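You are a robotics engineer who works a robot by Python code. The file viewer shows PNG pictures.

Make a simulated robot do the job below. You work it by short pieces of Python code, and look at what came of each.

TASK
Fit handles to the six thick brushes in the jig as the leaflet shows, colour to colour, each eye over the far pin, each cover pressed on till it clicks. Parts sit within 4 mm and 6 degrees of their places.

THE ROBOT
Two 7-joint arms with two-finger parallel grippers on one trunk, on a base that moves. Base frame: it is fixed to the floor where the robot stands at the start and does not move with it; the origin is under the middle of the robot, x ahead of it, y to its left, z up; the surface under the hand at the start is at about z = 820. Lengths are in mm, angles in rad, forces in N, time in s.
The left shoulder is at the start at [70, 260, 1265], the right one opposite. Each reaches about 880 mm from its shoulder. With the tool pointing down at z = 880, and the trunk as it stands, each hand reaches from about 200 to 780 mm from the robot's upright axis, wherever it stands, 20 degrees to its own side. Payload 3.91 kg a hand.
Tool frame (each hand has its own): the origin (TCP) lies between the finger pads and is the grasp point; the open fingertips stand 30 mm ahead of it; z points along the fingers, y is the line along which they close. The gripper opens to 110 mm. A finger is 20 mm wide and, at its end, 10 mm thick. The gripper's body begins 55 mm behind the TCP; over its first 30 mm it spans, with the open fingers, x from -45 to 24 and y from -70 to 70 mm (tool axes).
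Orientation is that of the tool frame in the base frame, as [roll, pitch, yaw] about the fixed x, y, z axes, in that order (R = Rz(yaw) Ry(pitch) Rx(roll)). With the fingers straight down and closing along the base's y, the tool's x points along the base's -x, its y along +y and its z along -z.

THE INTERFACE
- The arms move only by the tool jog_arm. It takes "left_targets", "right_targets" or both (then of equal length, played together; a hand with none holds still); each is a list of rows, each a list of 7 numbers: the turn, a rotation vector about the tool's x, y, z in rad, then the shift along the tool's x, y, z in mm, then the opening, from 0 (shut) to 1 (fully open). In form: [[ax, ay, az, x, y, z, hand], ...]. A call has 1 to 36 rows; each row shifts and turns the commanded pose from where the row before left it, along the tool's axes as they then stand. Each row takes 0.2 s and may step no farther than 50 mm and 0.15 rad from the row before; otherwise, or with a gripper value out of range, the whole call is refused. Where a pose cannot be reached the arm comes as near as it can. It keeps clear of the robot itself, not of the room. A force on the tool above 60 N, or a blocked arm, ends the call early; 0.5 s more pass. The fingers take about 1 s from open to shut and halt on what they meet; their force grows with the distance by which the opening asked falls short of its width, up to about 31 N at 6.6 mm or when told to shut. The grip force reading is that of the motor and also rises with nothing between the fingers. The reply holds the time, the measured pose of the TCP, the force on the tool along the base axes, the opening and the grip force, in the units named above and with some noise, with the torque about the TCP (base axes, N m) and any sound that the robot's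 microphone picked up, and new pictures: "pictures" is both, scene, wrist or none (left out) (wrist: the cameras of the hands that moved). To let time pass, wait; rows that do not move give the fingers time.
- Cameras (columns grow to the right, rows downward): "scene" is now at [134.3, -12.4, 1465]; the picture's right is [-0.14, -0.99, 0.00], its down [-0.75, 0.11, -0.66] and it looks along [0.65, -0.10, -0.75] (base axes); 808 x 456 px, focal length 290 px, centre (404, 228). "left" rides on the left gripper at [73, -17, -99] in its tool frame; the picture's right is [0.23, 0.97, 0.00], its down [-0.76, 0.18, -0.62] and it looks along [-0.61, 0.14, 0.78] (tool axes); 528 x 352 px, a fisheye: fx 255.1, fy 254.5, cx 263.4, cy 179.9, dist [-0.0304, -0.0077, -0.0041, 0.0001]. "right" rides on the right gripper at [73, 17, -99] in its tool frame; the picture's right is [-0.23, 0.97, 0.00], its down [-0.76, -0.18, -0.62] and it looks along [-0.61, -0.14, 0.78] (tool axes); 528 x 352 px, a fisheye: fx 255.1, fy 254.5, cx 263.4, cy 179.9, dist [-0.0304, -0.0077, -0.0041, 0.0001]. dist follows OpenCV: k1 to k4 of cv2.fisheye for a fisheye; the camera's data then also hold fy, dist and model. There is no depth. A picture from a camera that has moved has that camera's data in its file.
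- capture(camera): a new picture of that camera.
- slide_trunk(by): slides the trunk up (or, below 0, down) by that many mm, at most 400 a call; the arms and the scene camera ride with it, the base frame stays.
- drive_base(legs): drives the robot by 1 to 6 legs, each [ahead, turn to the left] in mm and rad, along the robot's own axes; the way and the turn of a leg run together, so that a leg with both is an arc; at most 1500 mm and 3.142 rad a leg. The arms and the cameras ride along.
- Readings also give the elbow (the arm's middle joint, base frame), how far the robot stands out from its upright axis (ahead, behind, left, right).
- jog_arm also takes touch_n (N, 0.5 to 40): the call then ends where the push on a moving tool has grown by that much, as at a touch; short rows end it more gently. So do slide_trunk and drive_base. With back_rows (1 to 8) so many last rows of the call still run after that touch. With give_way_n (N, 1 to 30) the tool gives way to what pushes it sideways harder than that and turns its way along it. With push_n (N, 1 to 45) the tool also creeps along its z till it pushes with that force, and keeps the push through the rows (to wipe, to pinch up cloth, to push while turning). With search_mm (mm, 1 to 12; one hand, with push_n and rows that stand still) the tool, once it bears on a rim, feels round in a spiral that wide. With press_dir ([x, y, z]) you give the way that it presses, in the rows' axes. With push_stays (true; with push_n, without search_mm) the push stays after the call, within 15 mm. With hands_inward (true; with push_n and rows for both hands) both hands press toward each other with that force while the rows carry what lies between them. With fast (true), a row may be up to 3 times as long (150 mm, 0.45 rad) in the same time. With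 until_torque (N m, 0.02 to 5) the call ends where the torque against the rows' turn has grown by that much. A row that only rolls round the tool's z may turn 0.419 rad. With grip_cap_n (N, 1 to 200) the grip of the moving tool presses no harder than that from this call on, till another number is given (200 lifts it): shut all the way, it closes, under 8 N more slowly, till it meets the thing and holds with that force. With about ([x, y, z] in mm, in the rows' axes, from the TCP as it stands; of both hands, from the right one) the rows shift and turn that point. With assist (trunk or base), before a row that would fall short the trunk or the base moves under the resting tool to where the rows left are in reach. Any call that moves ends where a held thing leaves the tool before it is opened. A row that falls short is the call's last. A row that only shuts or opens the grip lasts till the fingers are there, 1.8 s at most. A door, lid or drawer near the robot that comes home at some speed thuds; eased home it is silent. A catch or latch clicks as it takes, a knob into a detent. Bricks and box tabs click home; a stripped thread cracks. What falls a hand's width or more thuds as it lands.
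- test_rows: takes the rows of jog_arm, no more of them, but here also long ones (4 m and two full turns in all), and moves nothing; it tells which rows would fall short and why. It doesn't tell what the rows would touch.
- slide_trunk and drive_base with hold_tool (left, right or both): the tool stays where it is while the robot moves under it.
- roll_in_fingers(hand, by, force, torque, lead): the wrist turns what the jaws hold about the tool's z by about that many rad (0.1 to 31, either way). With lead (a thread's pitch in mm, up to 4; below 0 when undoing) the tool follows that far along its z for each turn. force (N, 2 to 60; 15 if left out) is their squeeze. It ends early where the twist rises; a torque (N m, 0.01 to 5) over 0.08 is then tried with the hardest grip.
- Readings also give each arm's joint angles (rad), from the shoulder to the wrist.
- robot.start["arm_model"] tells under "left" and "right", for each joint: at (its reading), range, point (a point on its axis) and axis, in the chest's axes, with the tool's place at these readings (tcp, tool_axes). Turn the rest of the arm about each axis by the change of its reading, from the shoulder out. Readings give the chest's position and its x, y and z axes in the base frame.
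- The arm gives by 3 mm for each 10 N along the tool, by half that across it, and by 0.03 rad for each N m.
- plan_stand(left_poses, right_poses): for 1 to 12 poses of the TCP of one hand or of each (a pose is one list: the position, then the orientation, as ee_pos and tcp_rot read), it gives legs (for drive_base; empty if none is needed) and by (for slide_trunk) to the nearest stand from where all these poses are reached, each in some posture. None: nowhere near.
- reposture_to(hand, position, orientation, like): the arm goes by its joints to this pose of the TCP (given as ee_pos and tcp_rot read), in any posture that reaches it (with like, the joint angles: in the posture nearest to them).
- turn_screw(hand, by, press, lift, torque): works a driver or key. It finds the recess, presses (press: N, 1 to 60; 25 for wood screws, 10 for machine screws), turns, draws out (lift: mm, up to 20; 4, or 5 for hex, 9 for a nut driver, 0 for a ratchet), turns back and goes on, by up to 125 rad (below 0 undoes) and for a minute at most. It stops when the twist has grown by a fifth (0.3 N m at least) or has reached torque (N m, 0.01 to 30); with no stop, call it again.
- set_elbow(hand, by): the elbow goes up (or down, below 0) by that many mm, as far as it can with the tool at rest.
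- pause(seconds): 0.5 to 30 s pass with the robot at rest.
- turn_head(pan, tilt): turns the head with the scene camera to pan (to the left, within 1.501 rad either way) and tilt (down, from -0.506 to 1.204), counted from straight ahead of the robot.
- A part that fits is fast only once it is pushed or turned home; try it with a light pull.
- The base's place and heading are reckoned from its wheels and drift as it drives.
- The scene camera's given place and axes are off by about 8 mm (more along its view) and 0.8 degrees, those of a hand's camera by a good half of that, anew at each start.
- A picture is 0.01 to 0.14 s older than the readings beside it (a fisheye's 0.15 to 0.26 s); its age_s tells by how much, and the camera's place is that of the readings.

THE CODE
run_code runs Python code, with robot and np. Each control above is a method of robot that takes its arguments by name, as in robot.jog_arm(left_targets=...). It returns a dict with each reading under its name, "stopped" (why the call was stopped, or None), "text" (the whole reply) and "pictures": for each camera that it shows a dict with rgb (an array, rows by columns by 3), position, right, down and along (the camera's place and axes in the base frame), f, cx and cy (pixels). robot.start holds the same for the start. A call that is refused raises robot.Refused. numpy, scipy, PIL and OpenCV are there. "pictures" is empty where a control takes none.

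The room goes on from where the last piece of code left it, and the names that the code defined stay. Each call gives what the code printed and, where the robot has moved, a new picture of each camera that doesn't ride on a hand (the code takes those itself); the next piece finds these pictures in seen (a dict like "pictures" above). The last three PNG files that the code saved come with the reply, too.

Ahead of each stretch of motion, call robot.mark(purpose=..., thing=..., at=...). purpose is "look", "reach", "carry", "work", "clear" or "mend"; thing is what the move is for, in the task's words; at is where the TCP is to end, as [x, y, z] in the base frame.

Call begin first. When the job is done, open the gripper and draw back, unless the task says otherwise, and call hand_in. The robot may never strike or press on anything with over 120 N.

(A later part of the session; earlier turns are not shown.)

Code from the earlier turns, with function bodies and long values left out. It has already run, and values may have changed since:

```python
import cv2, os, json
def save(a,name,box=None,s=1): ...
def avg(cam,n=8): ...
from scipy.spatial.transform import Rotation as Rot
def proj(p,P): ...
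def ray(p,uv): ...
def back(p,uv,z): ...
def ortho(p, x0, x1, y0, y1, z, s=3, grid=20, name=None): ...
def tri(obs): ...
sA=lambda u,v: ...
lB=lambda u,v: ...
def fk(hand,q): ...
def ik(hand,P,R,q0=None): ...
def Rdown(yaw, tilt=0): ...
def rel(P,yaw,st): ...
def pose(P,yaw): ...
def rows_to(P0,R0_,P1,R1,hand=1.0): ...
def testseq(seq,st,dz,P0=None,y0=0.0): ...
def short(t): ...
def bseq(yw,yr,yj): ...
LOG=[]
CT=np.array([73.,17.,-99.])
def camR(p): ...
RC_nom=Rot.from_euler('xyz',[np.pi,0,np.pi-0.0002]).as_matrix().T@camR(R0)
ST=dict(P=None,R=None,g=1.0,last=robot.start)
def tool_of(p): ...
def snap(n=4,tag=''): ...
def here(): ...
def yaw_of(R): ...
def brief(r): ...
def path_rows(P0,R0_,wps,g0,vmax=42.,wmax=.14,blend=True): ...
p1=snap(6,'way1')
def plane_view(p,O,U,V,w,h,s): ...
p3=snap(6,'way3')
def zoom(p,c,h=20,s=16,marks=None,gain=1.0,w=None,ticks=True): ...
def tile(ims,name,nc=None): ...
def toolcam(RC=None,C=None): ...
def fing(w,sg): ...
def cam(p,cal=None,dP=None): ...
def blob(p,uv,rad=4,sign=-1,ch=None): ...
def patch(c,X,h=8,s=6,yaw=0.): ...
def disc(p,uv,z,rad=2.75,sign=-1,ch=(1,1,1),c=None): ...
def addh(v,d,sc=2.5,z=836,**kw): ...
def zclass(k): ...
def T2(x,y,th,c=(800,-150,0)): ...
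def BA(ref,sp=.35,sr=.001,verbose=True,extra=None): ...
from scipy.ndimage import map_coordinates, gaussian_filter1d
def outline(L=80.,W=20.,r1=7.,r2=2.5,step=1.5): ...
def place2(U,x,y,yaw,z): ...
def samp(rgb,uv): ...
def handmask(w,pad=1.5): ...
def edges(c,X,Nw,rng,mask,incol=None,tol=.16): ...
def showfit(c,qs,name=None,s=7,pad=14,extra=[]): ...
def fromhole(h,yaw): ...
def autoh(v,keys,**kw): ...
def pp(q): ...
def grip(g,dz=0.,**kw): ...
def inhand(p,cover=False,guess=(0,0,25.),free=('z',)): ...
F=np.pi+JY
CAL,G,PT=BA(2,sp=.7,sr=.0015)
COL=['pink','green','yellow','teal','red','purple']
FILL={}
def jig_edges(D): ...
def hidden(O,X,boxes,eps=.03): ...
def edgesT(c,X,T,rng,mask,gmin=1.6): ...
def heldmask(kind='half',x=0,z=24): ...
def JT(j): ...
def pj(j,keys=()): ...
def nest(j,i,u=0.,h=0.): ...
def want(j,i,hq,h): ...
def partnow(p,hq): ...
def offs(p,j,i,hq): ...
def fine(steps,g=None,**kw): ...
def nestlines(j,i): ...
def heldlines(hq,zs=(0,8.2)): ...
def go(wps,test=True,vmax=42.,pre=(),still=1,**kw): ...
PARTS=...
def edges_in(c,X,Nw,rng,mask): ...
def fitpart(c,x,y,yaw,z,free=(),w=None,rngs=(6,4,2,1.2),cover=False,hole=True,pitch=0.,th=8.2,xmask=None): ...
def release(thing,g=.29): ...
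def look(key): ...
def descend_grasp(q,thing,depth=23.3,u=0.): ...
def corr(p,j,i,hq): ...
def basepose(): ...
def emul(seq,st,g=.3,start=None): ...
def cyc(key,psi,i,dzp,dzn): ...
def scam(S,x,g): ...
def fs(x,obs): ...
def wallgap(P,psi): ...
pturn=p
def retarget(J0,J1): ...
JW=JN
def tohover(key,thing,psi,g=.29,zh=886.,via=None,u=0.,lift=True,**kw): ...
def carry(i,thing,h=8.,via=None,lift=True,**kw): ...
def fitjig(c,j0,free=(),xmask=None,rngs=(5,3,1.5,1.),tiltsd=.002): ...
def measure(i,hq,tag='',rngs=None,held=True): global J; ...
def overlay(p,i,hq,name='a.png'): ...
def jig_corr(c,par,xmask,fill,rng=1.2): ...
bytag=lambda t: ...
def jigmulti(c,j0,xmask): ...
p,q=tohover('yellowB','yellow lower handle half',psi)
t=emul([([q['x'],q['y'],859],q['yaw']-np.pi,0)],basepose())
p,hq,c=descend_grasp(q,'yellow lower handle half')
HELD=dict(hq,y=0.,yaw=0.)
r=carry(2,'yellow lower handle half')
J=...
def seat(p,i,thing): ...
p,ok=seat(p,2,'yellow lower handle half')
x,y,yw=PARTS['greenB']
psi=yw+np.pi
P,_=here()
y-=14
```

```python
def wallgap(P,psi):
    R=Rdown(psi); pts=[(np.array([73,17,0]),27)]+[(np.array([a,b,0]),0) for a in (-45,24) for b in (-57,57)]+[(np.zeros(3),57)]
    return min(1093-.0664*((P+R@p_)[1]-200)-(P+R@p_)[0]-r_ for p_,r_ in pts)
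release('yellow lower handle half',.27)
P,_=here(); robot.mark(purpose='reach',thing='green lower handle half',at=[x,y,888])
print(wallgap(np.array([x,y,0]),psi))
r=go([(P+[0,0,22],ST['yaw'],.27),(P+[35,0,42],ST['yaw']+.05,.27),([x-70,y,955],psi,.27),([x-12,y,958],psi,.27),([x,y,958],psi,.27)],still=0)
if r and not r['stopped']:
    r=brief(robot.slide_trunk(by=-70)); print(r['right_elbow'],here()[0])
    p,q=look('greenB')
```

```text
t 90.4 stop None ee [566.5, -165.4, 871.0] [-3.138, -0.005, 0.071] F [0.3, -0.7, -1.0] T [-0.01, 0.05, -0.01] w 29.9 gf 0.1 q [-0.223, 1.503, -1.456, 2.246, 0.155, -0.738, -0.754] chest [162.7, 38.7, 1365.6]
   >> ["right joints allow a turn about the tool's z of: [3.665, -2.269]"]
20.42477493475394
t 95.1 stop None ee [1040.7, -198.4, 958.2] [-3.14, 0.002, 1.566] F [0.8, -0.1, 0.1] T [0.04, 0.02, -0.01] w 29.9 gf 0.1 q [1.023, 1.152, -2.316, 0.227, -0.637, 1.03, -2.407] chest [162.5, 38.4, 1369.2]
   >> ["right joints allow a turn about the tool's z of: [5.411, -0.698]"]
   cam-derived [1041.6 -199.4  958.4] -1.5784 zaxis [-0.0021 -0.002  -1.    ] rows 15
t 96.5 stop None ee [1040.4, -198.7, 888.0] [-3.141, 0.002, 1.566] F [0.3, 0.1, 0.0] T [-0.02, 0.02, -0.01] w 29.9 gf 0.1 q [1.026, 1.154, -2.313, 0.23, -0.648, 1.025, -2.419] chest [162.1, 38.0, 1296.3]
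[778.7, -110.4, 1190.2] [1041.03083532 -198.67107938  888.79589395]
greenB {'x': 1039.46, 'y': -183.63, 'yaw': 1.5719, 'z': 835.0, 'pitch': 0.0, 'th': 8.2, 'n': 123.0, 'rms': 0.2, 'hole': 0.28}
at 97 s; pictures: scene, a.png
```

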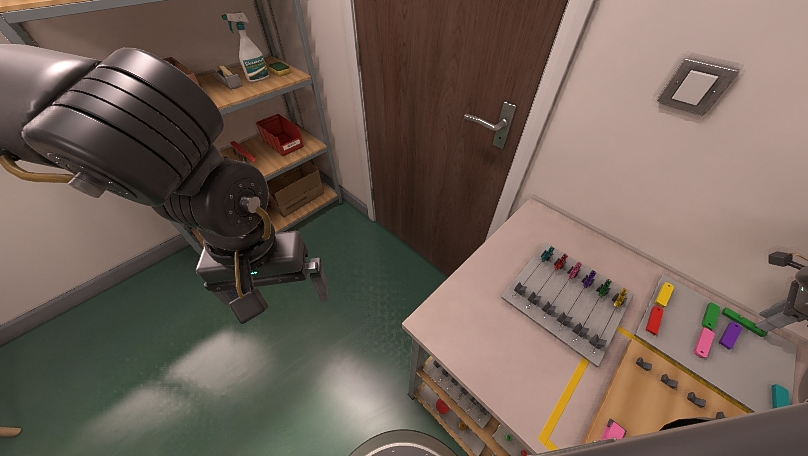

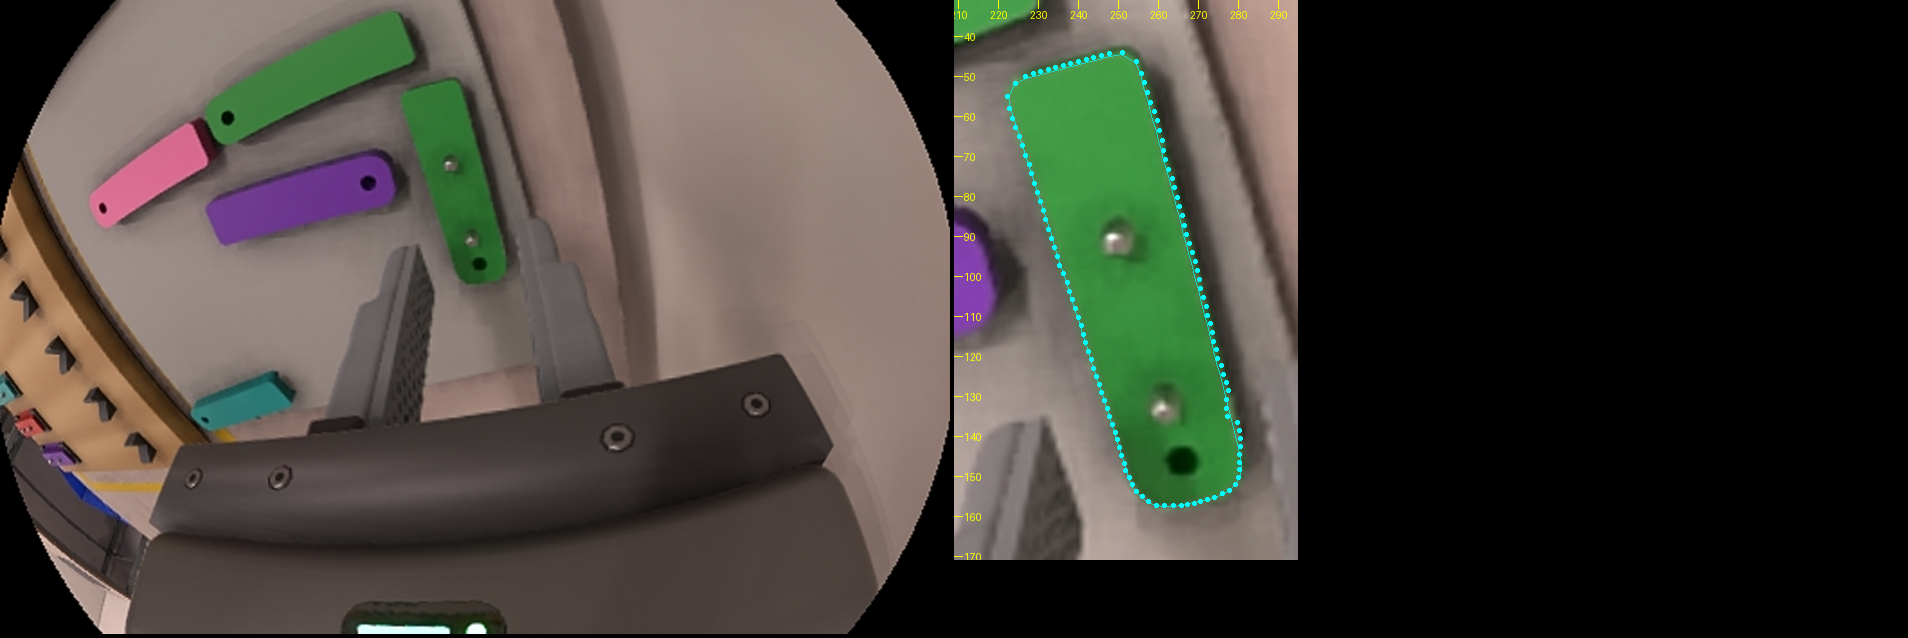

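```python
c=cam(p); zs=[]
for k in ('purpleC','greenC'):
    qq=fitpart(c,*PARTS[k],836.,free=('z',),rngs=(8,6,4,2,1.2)); print(k,pp(qq)); zs.append(qq['z'])
    if k=='greenC' and qq['rms']<.3: PARTS[k]=(qq['x'],qq['y'],qq['yaw'])
z=float(np.mean(zs+[q['z']])); q=fitpart(c,q['x'],q['y'],q['yaw'],z); print(pp(q))
t=emul([([q['x'],q['y']-14,z+22],q['yaw']+np.pi,0)],basepose()); print(t); assert t=='OK' and 834<z<839
p,hq,c=descend_grasp(q,'green lower handle half',u=-14)
HELD=dict(hq,y=0.,yaw=0.)
assert 17<ST['last']['right_grip_width']<21 and abs(hq['z']+23.3)<2.5
robot.mark(purpose='carry',thing='green lower handle half',at=(here()[0]+[0,0,70]).tolist())
brief(robot.slide_trunk(by=70))
JW.update(x=568.8,y=-187,z=839.2,yaw=.064)
P,_=here()
r=carry(1,'green lower handle half',h=9,lift=False,via=[(P+[-60,5,-3],ST['yaw'],0)])
if r: J=dict(JW); p=measure(1,HELD,'over green nest'); overlay(p,1,HELD); print(pp(inhand(p,guess=(HELD['x'],0,23))[0]))
```

```text
purpleC {'x': 978.52, 'y': -168.98, 'yaw': 3.0798, 'z': 836.76, 'pitch': 0.0, 'th': 8.2, 'n': 123.0, 'rms': 0.11, 'hole': 0.04}
greenC {'x': 997.35, 'y': -126.28, 'yaw': 0.0612, 'z': 836.12, 'pitch': 0.0, 'th': 8.2, 'n': 123.0, 'rms': 0.08, 'hole': 0.07}
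{'x': 1039.64, 'y': -183.13, 'yaw': 1.572, 'z': 835.96, 'pitch': 0.0, 'th': 8.2, 'n': 123.0, 'rms': 0.24, 'hole': 0.37}
OK
t 98.2 stop None ee [1040.2, -198.2, 858.7] [-3.14, 0.002, 1.578] F [0.5, -1.6, 1.0] T [0.0, -0.05, 0.02] w 18.8 gf 31.1 q [0.901, 1.131, -2.327, 0.215, -0.384, 1.051, -2.183] chest [162.3, 38.2, 1296.2]
   >> ["right joints allow a turn about the tool's z of: [5.236, -1.047]"]
in hand {'x': 13.93, 'y': 0.1, 'yaw': -0.0078, 'z': -22.25, 'pitch': 0.0, 'th': 8.3, 'n': 78.0, 'rms': 0.19, 'hole': 0.14}
t 99.7 stop None ee [1038.9, -197.4, 928.4] [-3.14, 0.002, 1.578] F [0.2, -0.1, -0.4] T [-0.02, 0.02, 0.03] w 18.8 gf 31.1 q [0.925, 1.134, -2.313, 0.229, -0.452, 1.035, -2.248] chest [163.5, 39.1, 1363.5]
wall gap 21.3
t 103.1 stop None ee [548.4, -118.9, 879.1] [3.138, 0.001, 0.066] F [0.6, 0.7, -0.1] T [-0.01, 0.01, 0.0] w 18.8 gf 31.3 q [0.609, 1.424, -2.218, 2.347, 0.051, -0.897, -0.59] chest [163.2, 38.7, 1363.5]
   >> ["right joints allow a turn about the tool's z of: [3.491, -2.269]"]
   cam-derived [ 550.  -118.5  880.3] -3.0759 zaxis [ 0.0019 -0.0029 -1.    ] rows 16
{'x': 568.0, 'y': -186.3, 'z': 838.55, 'yaw': 0.0638, 'rx': 0.0024, 'ry': -0.0016, 'n': 203.0, 'rms': 0.27, 'inl': 148.0} offset (array([ 0.39, -1.75, 11.19]), np.float64(0.0019))
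{'x': 13.88, 'y': 0.21, 'yaw': -0.0005, 'z': -22.69, 'pitch': 0.0, 'th': 8.3, 'n': 67.0, 'rms': 0.15, 'hole': 0.04}
at 103 s; pictures: scene, a.png
```

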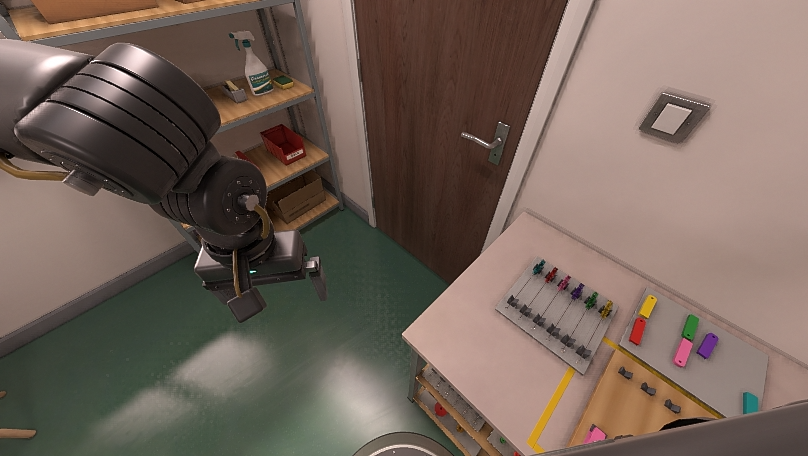

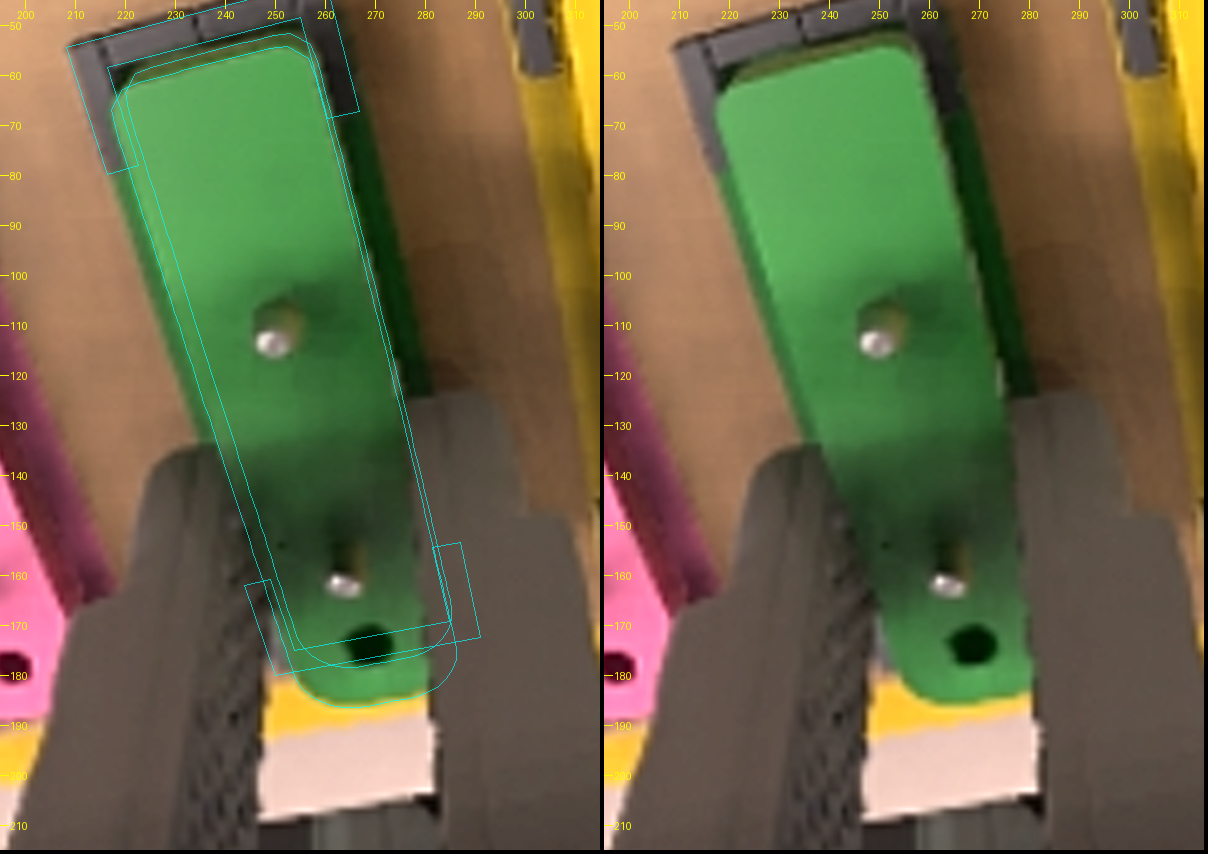

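```python
HELD.update(x=13.88,z=-22.65)
p,ok=seat(p,1,'green lower handle half'); print(ok)
save(p['rgb'],'b.png',None,2.5)
```

```text
t 104.3 stop stopped in row 3 (right hand): the force on the tool changed by as much as was asked; the commanded pose now lies on the row's line, as far along as the tool got ee [550.0, -118.6, 874.5] [3.138, 0.0, 0.068] F [0.6, -0.3, 1.3] T [-0.01, -0.01, 0.0] w 18.8 gf 31.1 q [0.541, 1.415, -2.142, 2.327, 0.035, -0.89, -0.585] chest [161.7, 38.6, 1365.0]
   >> ["right joints allow a turn about the tool's z of: [3.491, -2.443]", "stopped in row 3 (right hand): the force on the tool changed by as much as was asked; the commanded pose now lies on the row's line, as far along as the tool got"]
{'x': 567.67, 'y': -186.94, 'z': 840.46, 'yaw': 0.064, 'rx': 0.0004, 'ry': -0.002, 'n': 197.0, 'rms': 0.29, 'inl': 146.0} offset (array([ 0.7 , -0.65,  3.71]), np.float64(0.004))
t 105.6 stop None ee [547.6, -117.4, 871.3] [3.139, 0.001, 0.06] F [2.6, -2.4, 5.3] T [0.01, 0.04, 0.06] w 18.8 gf 31.2 q [0.536, 1.4, -2.14, 2.318, 0.04, -0.895, -0.572] chest [161.8, 38.7, 1365.1]
   >> ["right joints allow a turn about the tool's z of: [3.491, -2.443]"]
{'x': 568.88, 'y': -186.45, 'z': 840.33, 'yaw': 0.0642, 'rx': 0.0015, 'ry': -0.0019, 'n': 198.0, 'rms': 0.29, 'inl': 150.0} offset (array([-0.83,  0.38, -0.29]), np.float64(-0.0038))
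True
at 106 s; pictures: scene, a.png, b.png
```

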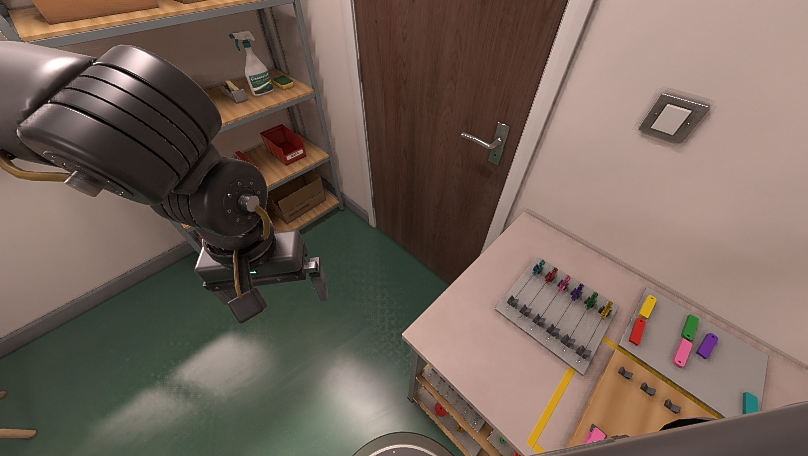

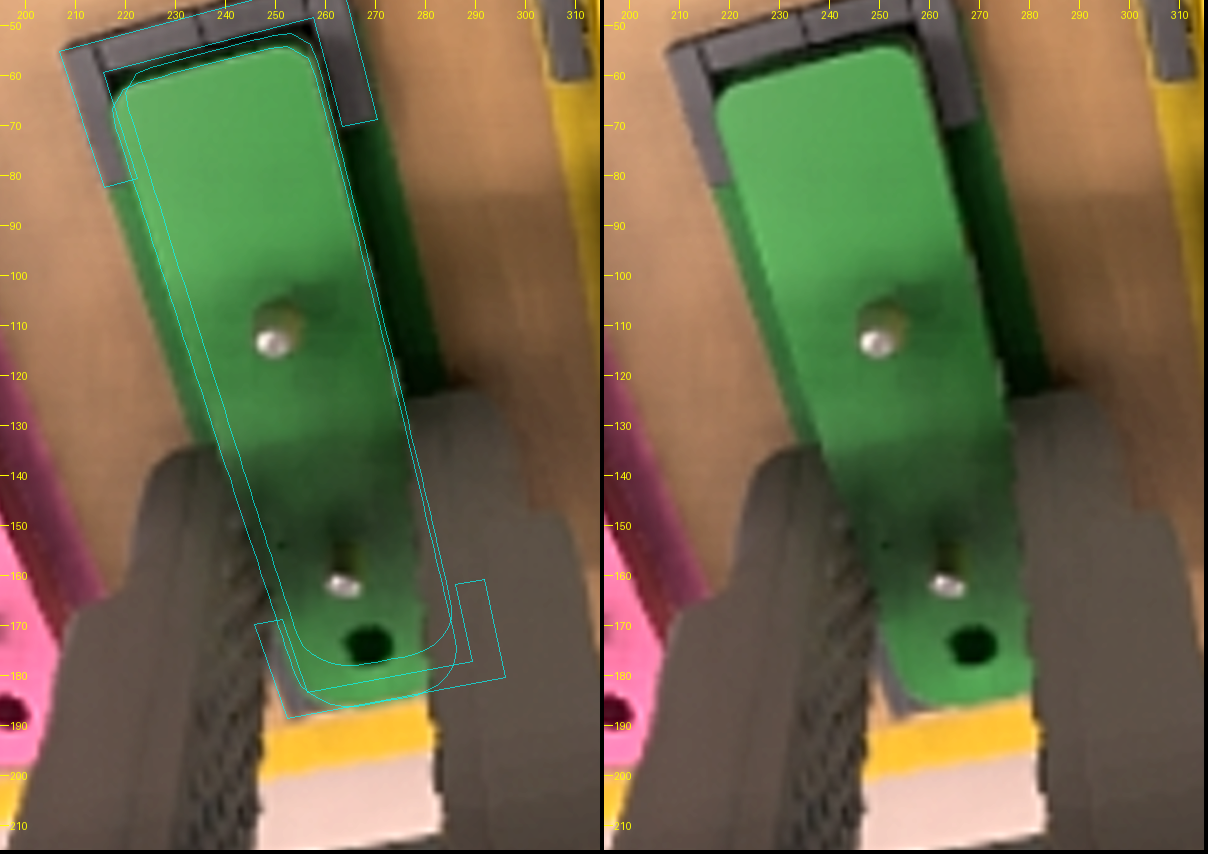

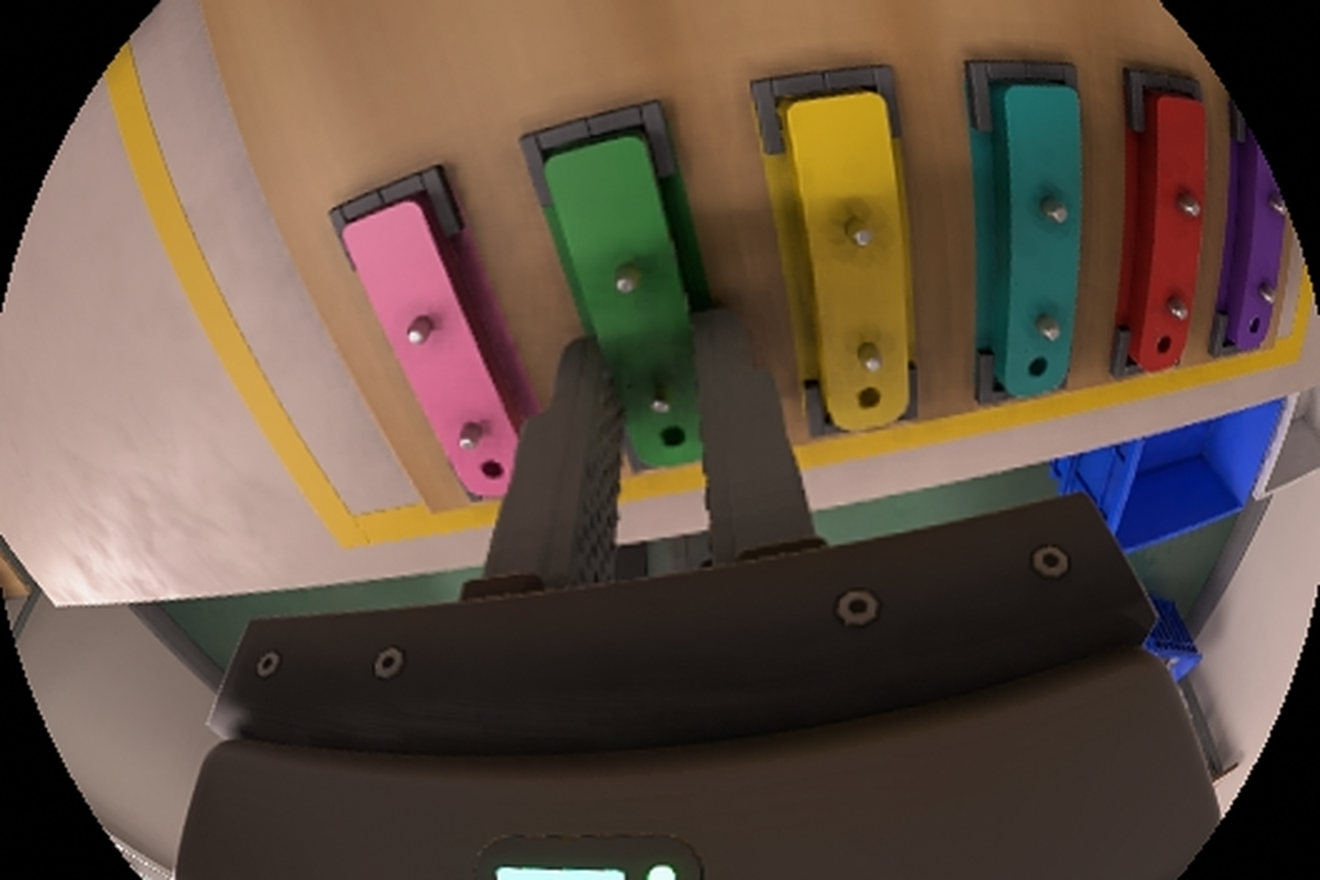

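```python
FILL[1]=8.2; pfull=p; Jfull=dict(J)
def camT(p,g): return cam(dict(p,T=G[g]))
cA,cB,cC=camT(pturn,3),camT(p1,0),cam(p3)
ey={'yellow':[(253.4,47.3),(444.0,73.7),(442.0,5.0)],'green':[(199.6,41.0),(464.4,71.9),(462.6,6.2)],'purple':[(150,40),(481.8,70.6)],'pink':[(108.7,41.5),(496,69.7)],'red':[(75.2,46.3)],'teal':[(48.8,51.8)]}
for k,u in ey.items():
    if len(u)>1: print(k,tri(list(zip((cA,cB,cC),[np.array(a) for a in u]))))
c=cam(pfull); R_,t_=JT(Jfull); ims=[]
for i in (0,2,3):
    q=fitpart(c,*nest(Jfull,i)[:2],Jfull['yaw'],Jfull['z']+8,free=('z',)); print(i,pp(q),(R_.T@(np.array([q['x'],q['y'],q['z']])-nest(Jfull,i))).round(2))
    for u in (12,-18):
        ce=place2([[u,0]],q['x'],q['y'],q['yaw'],q['z'])[0]; an=np.linspace(0,6.3,20); ring=np.c_[np.cos(an),np.sin(an),0*an]
        ims.append(zoom(pfull,proj(c,ce+[0,0,3]),11,20,[proj(c,ce+ring*2.2),proj(c,ce+ring*1.5+[0,0,7])],1.4))
tile(ims,'a.png',3)
```

```text
yellow (array([693.54631315,  26.16608092, 848.92699415]), [array([ 1.5, -2.6]), array([ 0.7, -0.1]), array([-0.5, -1.4])])
green (array([690.5385705 ,  62.98815391, 850.19600013]), [array([ 1.3, -1.7]), array([ 0.7, -0.4]), array([-0.3, -0.5])])
purple (array([687.26072318,  99.47357536, 851.53223066]), [array([ 1.3, -1.2]), array([ 0.5, -0.5])])
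pink (array([684.60680549, 136.0040746 , 851.59131541]), [array([ 1. , -0.9]), array([ 0.4, -0.3])])
0 {'x': 561.26, 'y': -69.33, 'yaw': 0.0594, 'z': 850.0, 'pitch': 0.0, 'th': 8.2, 'n': 94.0, 'rms': 0.17, 'hole': -1.0} [-0.07 -0.11  9.49]
2 {'x': 566.75, 'y': -163.47, 'yaw': 0.0647, 'z': 848.41, 'pitch': 0.0, 'th': 8.2, 'n': 118.0, 'rms': 0.23, 'hole': 0.16} [-0.63 -0.41  8.04]
3 {'x': 569.97, 'y': -210.31, 'yaw': 0.0574, 'z': 849.0, 'pitch': 0.0, 'th': 8.2, 'n': 123.0, 'rms': 0.25, 'hole': 0.08} [-0.42 -0.37  8.71]
at 106 s; pictures: a.png
```

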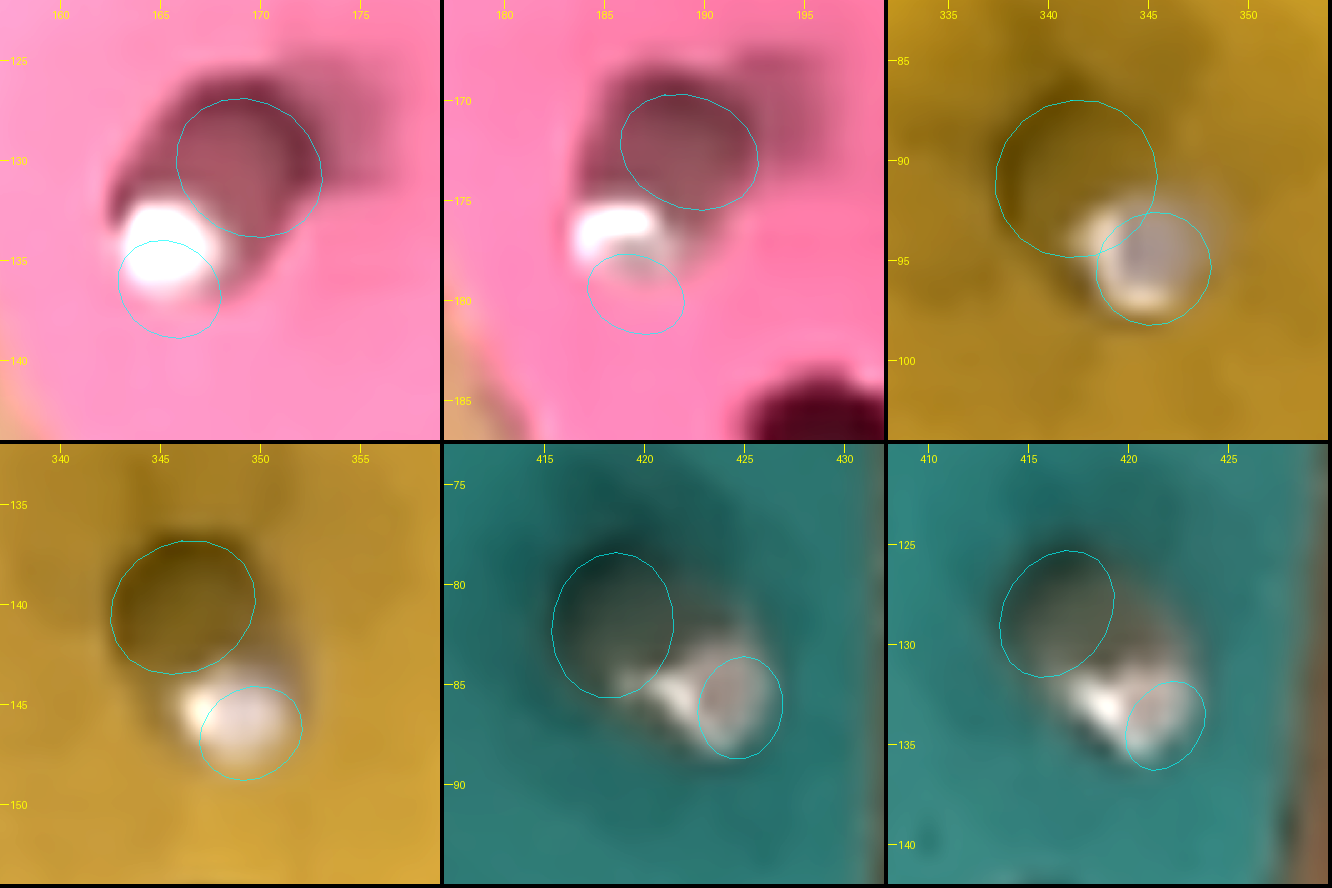

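```python
ortho(cB,660,940,-10,250,851,4,20,'a.png'); ortho(cA,650,760,-10,250,851,5,10,'b.png')
EY={'yellow':(693.5,26.2),'green':(690.5,63),'purple':(687.5,99.6),'pink':(684.8,136.3),'red':(682.2,173),'teal':(679.6,210)}
def bcyc(k,dz,psi=.064):
    x,y=EY[k]; x+=56;y+=3.6; N=nest(JW,COL.index(k),68)
    return [([x-10,y-15,905],psi,dz),([x,y,874],psi,dz),([x,y,905],psi,dz),([N[0],N[1],900],psi,dz),([N[0],N[1],871],psi,dz)]
P,_=here(); b=basepose()
for st,dz in ((b,0),(b,55),((b[0],b[1],.7),0),((b[0],b[1],.7),55),((b[0],b[1],.45),0),((b[0],b[1],.45),55)):
    print(np.round(st,2),dz)
    for k in EY: print('   ',k,emul([([680,-60,910],2.0,dz)]+bcyc(k,dz),st))
```

```text
[161.8  38.7   1. ] 0
    yellow OK
    green OK
    purple OK
    pink  row 2, 4, 5 (row 2: joint 5, 7 at its end ; short by 9.0 mm and 0.087 rad; another posture of the arm reaches idx [0, 1, 2, 3, 4, 5]
    red  row 2, 4, 5 (row 2: joint 5, 7 at its end ; short by 15.0 mm and 0.14 rad; another posture of the arm reaches idx [0, 1, 2, 3, 4, 5]
    teal  row 2, 4, 5 (row 2: joint 5, 7 at its end ; short by 20.0 mm and 0.157 rad; another posture of the arm reache idx [0, 1, 2, 3, 4, 5]
[161.8  38.7   1. ] 55
    yellow OK
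    green OK
    purple OK
    pink OK
    red OK
    teal OK
[161.8  38.7   0.7] 0
    yellow OK
    green OK
    purple OK
    pink  row 5, 6 (row 5: joint 5, 7 at its end ; short by 199.0 mm and 0.0 rad; another posture of the arm reaches th idx [0, 1, 2, 3, 4, 5]
    red  row 5 (row 5: joint 5, 7 at its end ; short by 368.0 mm and 0.0 rad; another posture of the arm reaches the l idx [0, 1, 2, 3, 4, 5]
    teal  row 5 (row 5: joint 5, 7 at its end ; short by 372.0 mm and 0.0 rad; another posture of the arm reaches the l idx [0, 1, 2, 3, 4, 5]
[161.8  38.7   0.7] 55
    yellow OK
    green OK
    purple OK
    pink OK
    red OK
    teal OK
[161.8   38.7    0.45] 0
    yellow OK
    green OK
    purple OK
    pink  row 5 (row 5: joint 5, 7 at its end ; short by 82.0 mm and 0.0 rad; another posture of the arm reaches the la idx [0, 1, 2, 3, 4, 5]
    red OK
    teal OK
[161.8   38.7    0.45] 55
    yellow OK
    green OK
    purple OK
    pink OK
    red OK
    teal OK
at 106 s; pictures: scene, a.png, b.png
```

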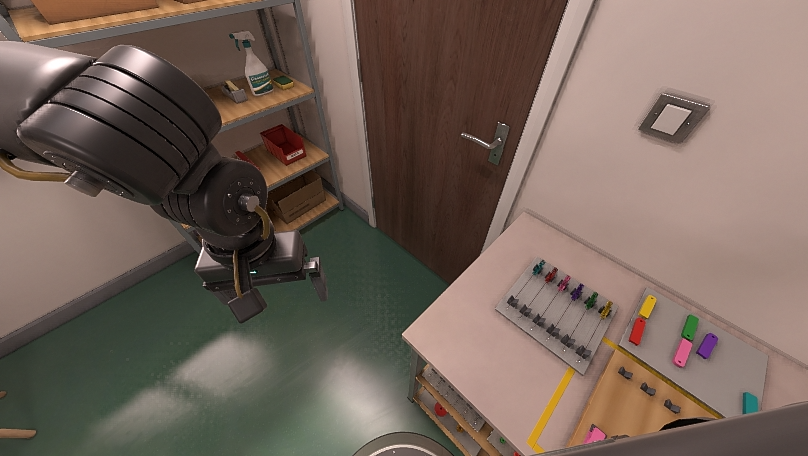

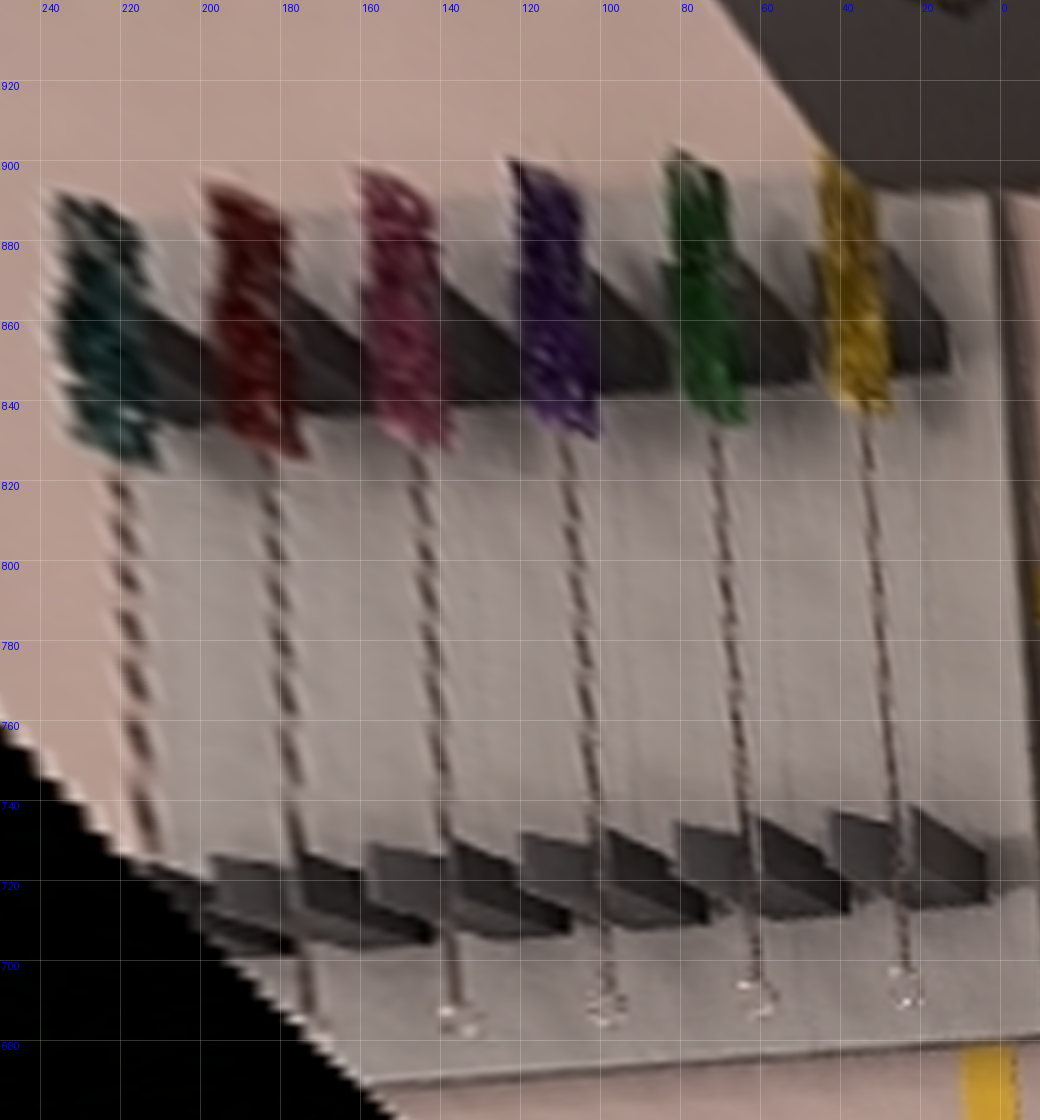

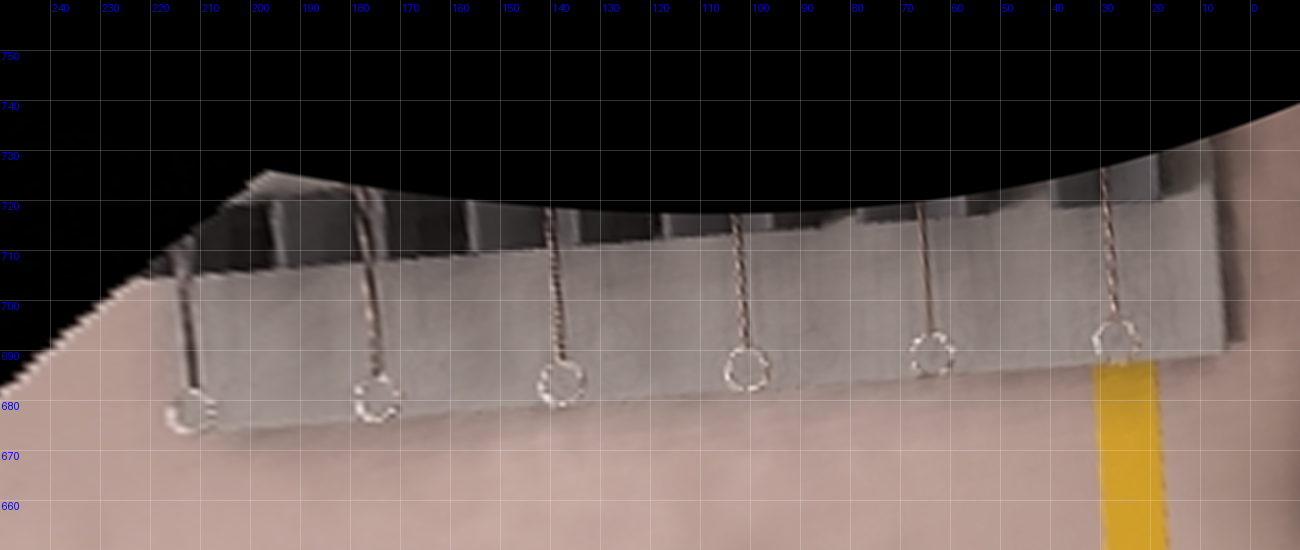

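```python
from scipy.ndimage import median_filter, gaussian_filter
ER=4.0
def ring(c,X,h=5.,s=6,r=None):
    """centre of a wire eye near X (on the plane z=X[2])"""
    r=r or ER
    im,A,B=patch(c,X,h+6,s); bg=np.stack([cv2.medianBlur(np.clip(im[...,k],0,255).astype(np.uint8),23) for k in range(3)],-1)
    e=np.sqrt(np.linalg.norm(im-bg,axis=2)+4).astype(np.float32)
    a=(np.arange(72)-35.5)/s; d=np.hypot(*np.meshgrid(a,a)); k1=np.exp(-((d-r)/.5)**2); k0=((np.abs(d-r)>1.1)&(d<5.9)&(d>1.8))*1.
    sc=cv2.matchTemplate(e,(k1/k1.sum()-k0/k0.sum()).astype(np.float32),cv2.TM_CCORR)
    i,j=np.unravel_index(sc.argmax(),sc.shape); o=(np.array([i,j])-(np.array(sc.shape)-1)/2)/s
    return np.array([X[0]+o[0],X[1]+o[1],X[2]]),float(sc.max())
def wire(c,E,yaw,ds,mask=None,hw=3.):
    """line of the wire from eye E; returns lateral offsets at distances ds"""
    out=[]; t=np.arange(-hw-2,hw+2.01,.1)
    for d in ds:
        X=np.stack([place2(np.c_[np.full_like(t,d+o),t],E[0],E[1],yaw,E[2]) for o in np.linspace(-4,4,17)]); uv=proj(c,X)
        if mask is not None and mask[np.clip(uv[...,1].astype(int),0,351),np.clip(uv[...,0].astype(int),0,527)][:,20:-20].any(): continue
        I=samp(c['rgb'],uv); e=np.linalg.norm(I-np.median(I,axis=1,keepdims=True),axis=2).mean(0); e=gaussian_filter1d(e,5)
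        j=20+e[20:-20].argmax(); out.append((d,t[j],e[j]))
    return np.array(out)
RY=.072
EY={k:v for k,v in zip(['yellow','green','purple','pink','red','teal'],[(691.6-2.75*i,25.6+36.9*i) for i in range(6)])}
DG=56.
def tobrush(k,lift=True,zh=897.):
    P,R=here(); y0=ST['yaw']; T=np.array([EY[k][0]+DG*np.cos(RY),EY[k][1]+DG*np.sin(RY),zh]); g=.16
    robot.mark(purpose='reach',thing=k+' brush',at=T.tolist()); d=(T-P)*[1,1,0]; d/=np.linalg.norm(d)
    wp=([(P+[0,0,22],y0,ST['g']),(P+d*20+[0,0,34],y0,g)] if lift else [])+[(T-d*20+[0,0,9],RY,g),(T,RY,g)]
    return go(wp)
def lookbrush(k):
    p=snap(8,'hover brush '+k); c=cam(p); m=handmask(p['w'],2); Es={}
    for kk,(x,y) in EY.items():
        uv=proj(c,np.array([x,y,851.]))
        if 12<uv[1]<340 and np.hypot(*(uv-[263,180]))<245: Es[kk]=ring(c,np.array([x,y,851.]))
    for kk,(E,sc) in Es.items(): print('  ',kk,E.round(2),round(sc,2))
    return p,c,m,Es
release('green lower handle half',.27)
robot.mark(purpose='clear',thing='green lower handle half',at=(here()[0]+[0,0,55]).tolist())
brief(robot.slide_trunk(by=55))
r=tobrush('yellow',lift=False)
if r:
    p,c,m,Es=lookbrush('yellow'); print(r['right_elbow'])
    save(p['rgb'],'a.png',None,2.5); ortho(c,670,830,0,180,851,6,10,'b.png')
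```

```text
t 107.0 stop None ee [547.8, -117.4, 871.2] [3.14, 0.003, 0.06] F [-1.3, 0.5, 0.3] T [0.04, 0.01, 0.02] w 29.9 gf 0.0 q [0.536, 1.401, -2.14, 2.316, 0.04, -0.892, -0.572] chest [161.7, 38.7, 1365.0]
   >> ["right joints allow a turn about the tool's z of: [3.491, -2.443]"]
t 108.3 stop None ee [549.0, -116.1, 924.3] [3.14, 0.003, 0.06] F [-0.3, 0.0, -1.2] T [0.03, 0.0, 0.0] w 29.9 gf 0.1 q [0.539, 1.401, -2.143, 2.32, 0.038, -0.894, -0.571] chest [164.2, 38.8, 1418.8]
t 113.7 stop None ee [745.5, 27.6, 899.1] [-3.138, -0.006, -3.073] F [-0.3, 0.2, 0.2] T [0.01, 0.01, 0.03] w 18.0 gf 0.0 q [0.949, 1.26, -1.82, 1.801, -0.771, -0.344, 2.918] chest [163.2, 38.0, 1419.2]
   >> ["right joints allow a turn about the tool's z of: [0.0, -5.934]"]
   cam-derived [746.1  28.2 897.5] 0.0697 zaxis [-0.0047 -0.0046 -1.    ] rows 25
   yellow [693.1   26.27 851.  ] 2.77
   green [690.35  63.17 851.  ] 3.0
   purple [687.6  100.07 851.  ] 3.25
   pink [684.68 136.8  851.  ] 2.83
[774.1, -138.1, 1327.3]
at 114 s; pictures: scene, a.png, b.png
```

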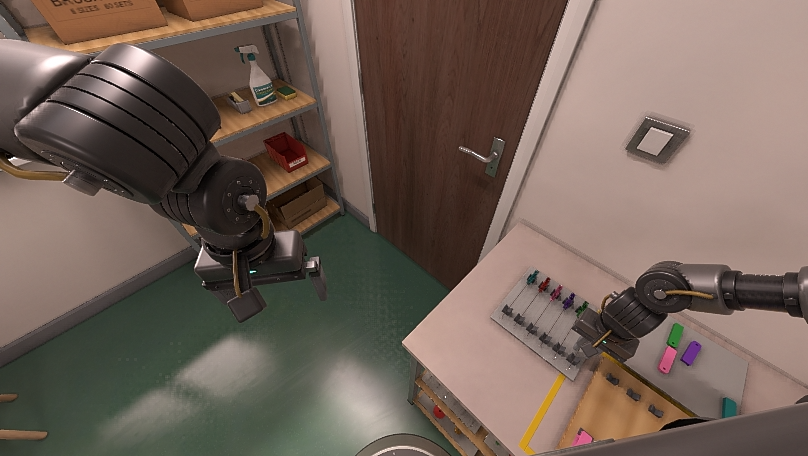

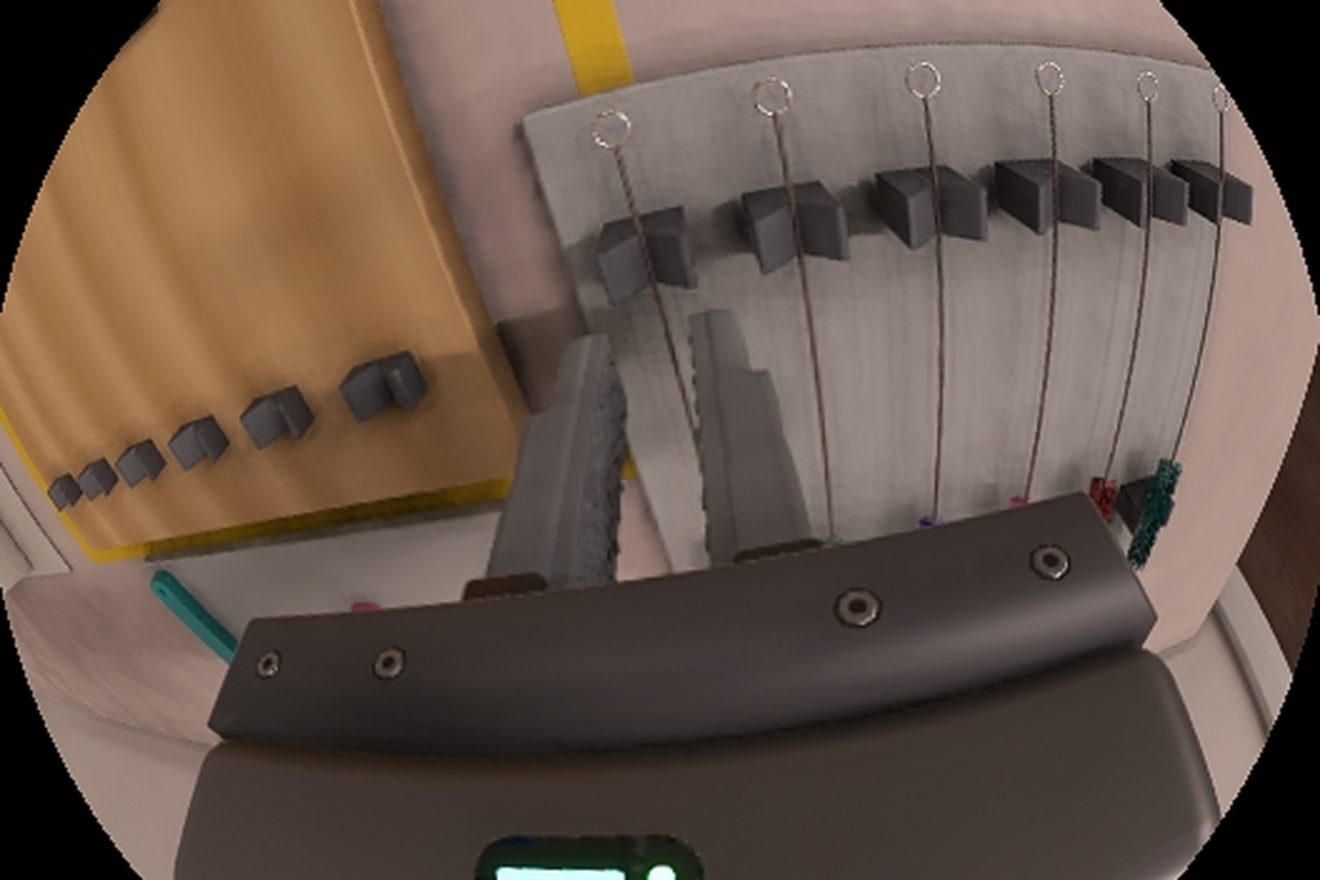

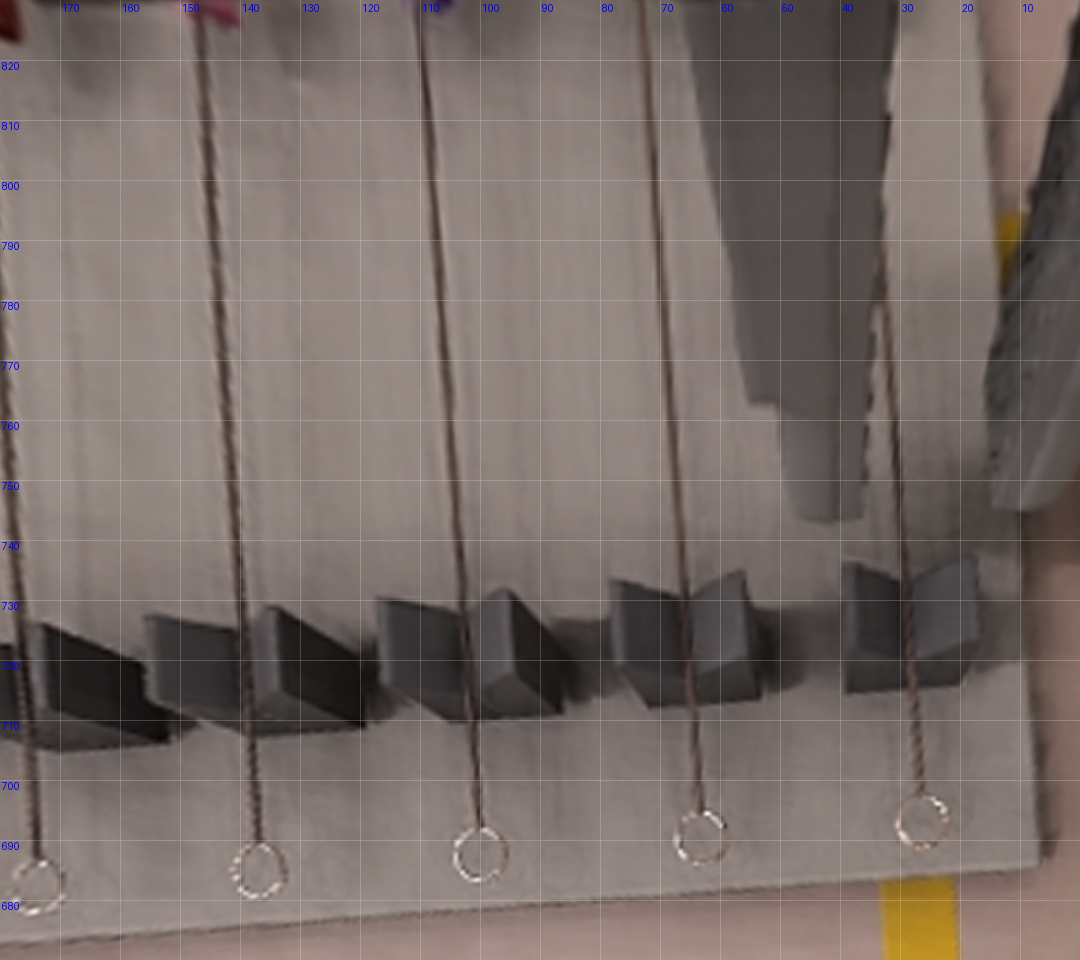

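```python
def brushpose(c,m,Es,k):
    E=Es[k][0]; w=wire(c,E,RY,[12,20,45,55,65,75],m); a=np.polyfit(np.r_[0,w[:,0]],np.r_[0,w[:,1]],1); print('wire',w.round(2).tolist(),a.round(4))
    return E,RY+a[0],a[1]
def grasp_brush(k,c,m,Es,z=851.):
    E,yw,o=brushpose(c,m,Es,k); W=place2([[DG,o]],E[0],E[1],yw,z+24.5)[0]; P,R=here(); d=W-P; dyaw=yw-yaw_of(R); g=ST['g']
    assert np.hypot(*d[:2])<6 and abs(dyaw)<.04
    t=emul([(W,yw,0)],basepose()); assert t=='OK',t
    robot.mark(purpose='reach',thing=k+' brush',at=W.tolist())
    fine([(d[0]*.8,d[1]*.8,d[2]*.5,dyaw,g),(d[0]*.2,d[1]*.2,d[2]*.38,0,g),(0,0,d[2]*.12,0,g),(0,0,0,0,0.)])
    return eye_inhand('held brush '+k)
def toolview(p):
    Fm=np.diag([1.,-1,-1]); c=toolcam(Fm@Rot.from_rotvec(CAL['dr']).as_matrix()@RC_nom,Fm@(CT+CAL['dt'])); c.update(rgb=p['rgb'],w=p['w']); return c
def eye_inhand(tag,z=24.5,p=None):
    p=p or snap(8,tag); c=toolview(p); E,sc=ring(c,np.array([DG,0,-z]))
    w=wire(c,E,np.pi,[10,16,22,40],None); print('eye in hand',E.round(2),round(sc,2),'wire offsets',w.round(2).tolist()); return p,E
for kk,(E,sc) in Es.items(): EY[kk]=tuple(E[:2])
EY['red']=(682.1,173.7);EY['teal']=(679.3,210.6); RY=.075
p,EH=grasp_brush('yellow',c,m,Es)
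c=cam(p); 
for kk in ('green','purple','pink'): print(kk,ring(c,np.r_[EY[kk],851.]))
save(p['rgb'],'a.png',None,2.5); save(zoom(p,(250,85),55,9,[proj(toolview(p),EH)],1.3,40),'b.png')
```

```text
wire [[12.0, -0.3, 44.5], [20.0, -0.3, 36.28], [45.0, -0.2, 27.25], [55.0, -0.2, 49.73]] [-0.0015 -0.1599]
t 115.4 stop None ee [748.2, 29.3, 874.5] [3.138, 0.002, -3.069] F [0.5, 1.2, -0.4] T [0.01, 0.06, 0.05] w 0.2 gf 24.0 q [0.904, 1.222, -1.822, 1.731, -0.709, -0.339, 2.883] chest [163.3, 38.2, 1419.2]
   >> ["right joints allow a turn about the tool's z of: [0.175, -5.934]"]
eye in hand [ 56.     2.83 -24.5 ] 3.81 wire offsets [[10.0, 0.2, 31.33], [16.0, 0.6, 33.25], [22.0, 1.4, 32.36], [40.0, 3.0, 19.39]]
green (array([690.85      ,  63.83333333, 851.        ]), 2.4679343700408936)
purple (array([688.1, 100.4, 851. ]), 3.3919789791107178)
pink (array([685.51666667, 136.63333333, 851.        ]), 2.923462390899658)
at 115 s; pictures: scene, a.png, b.png
```

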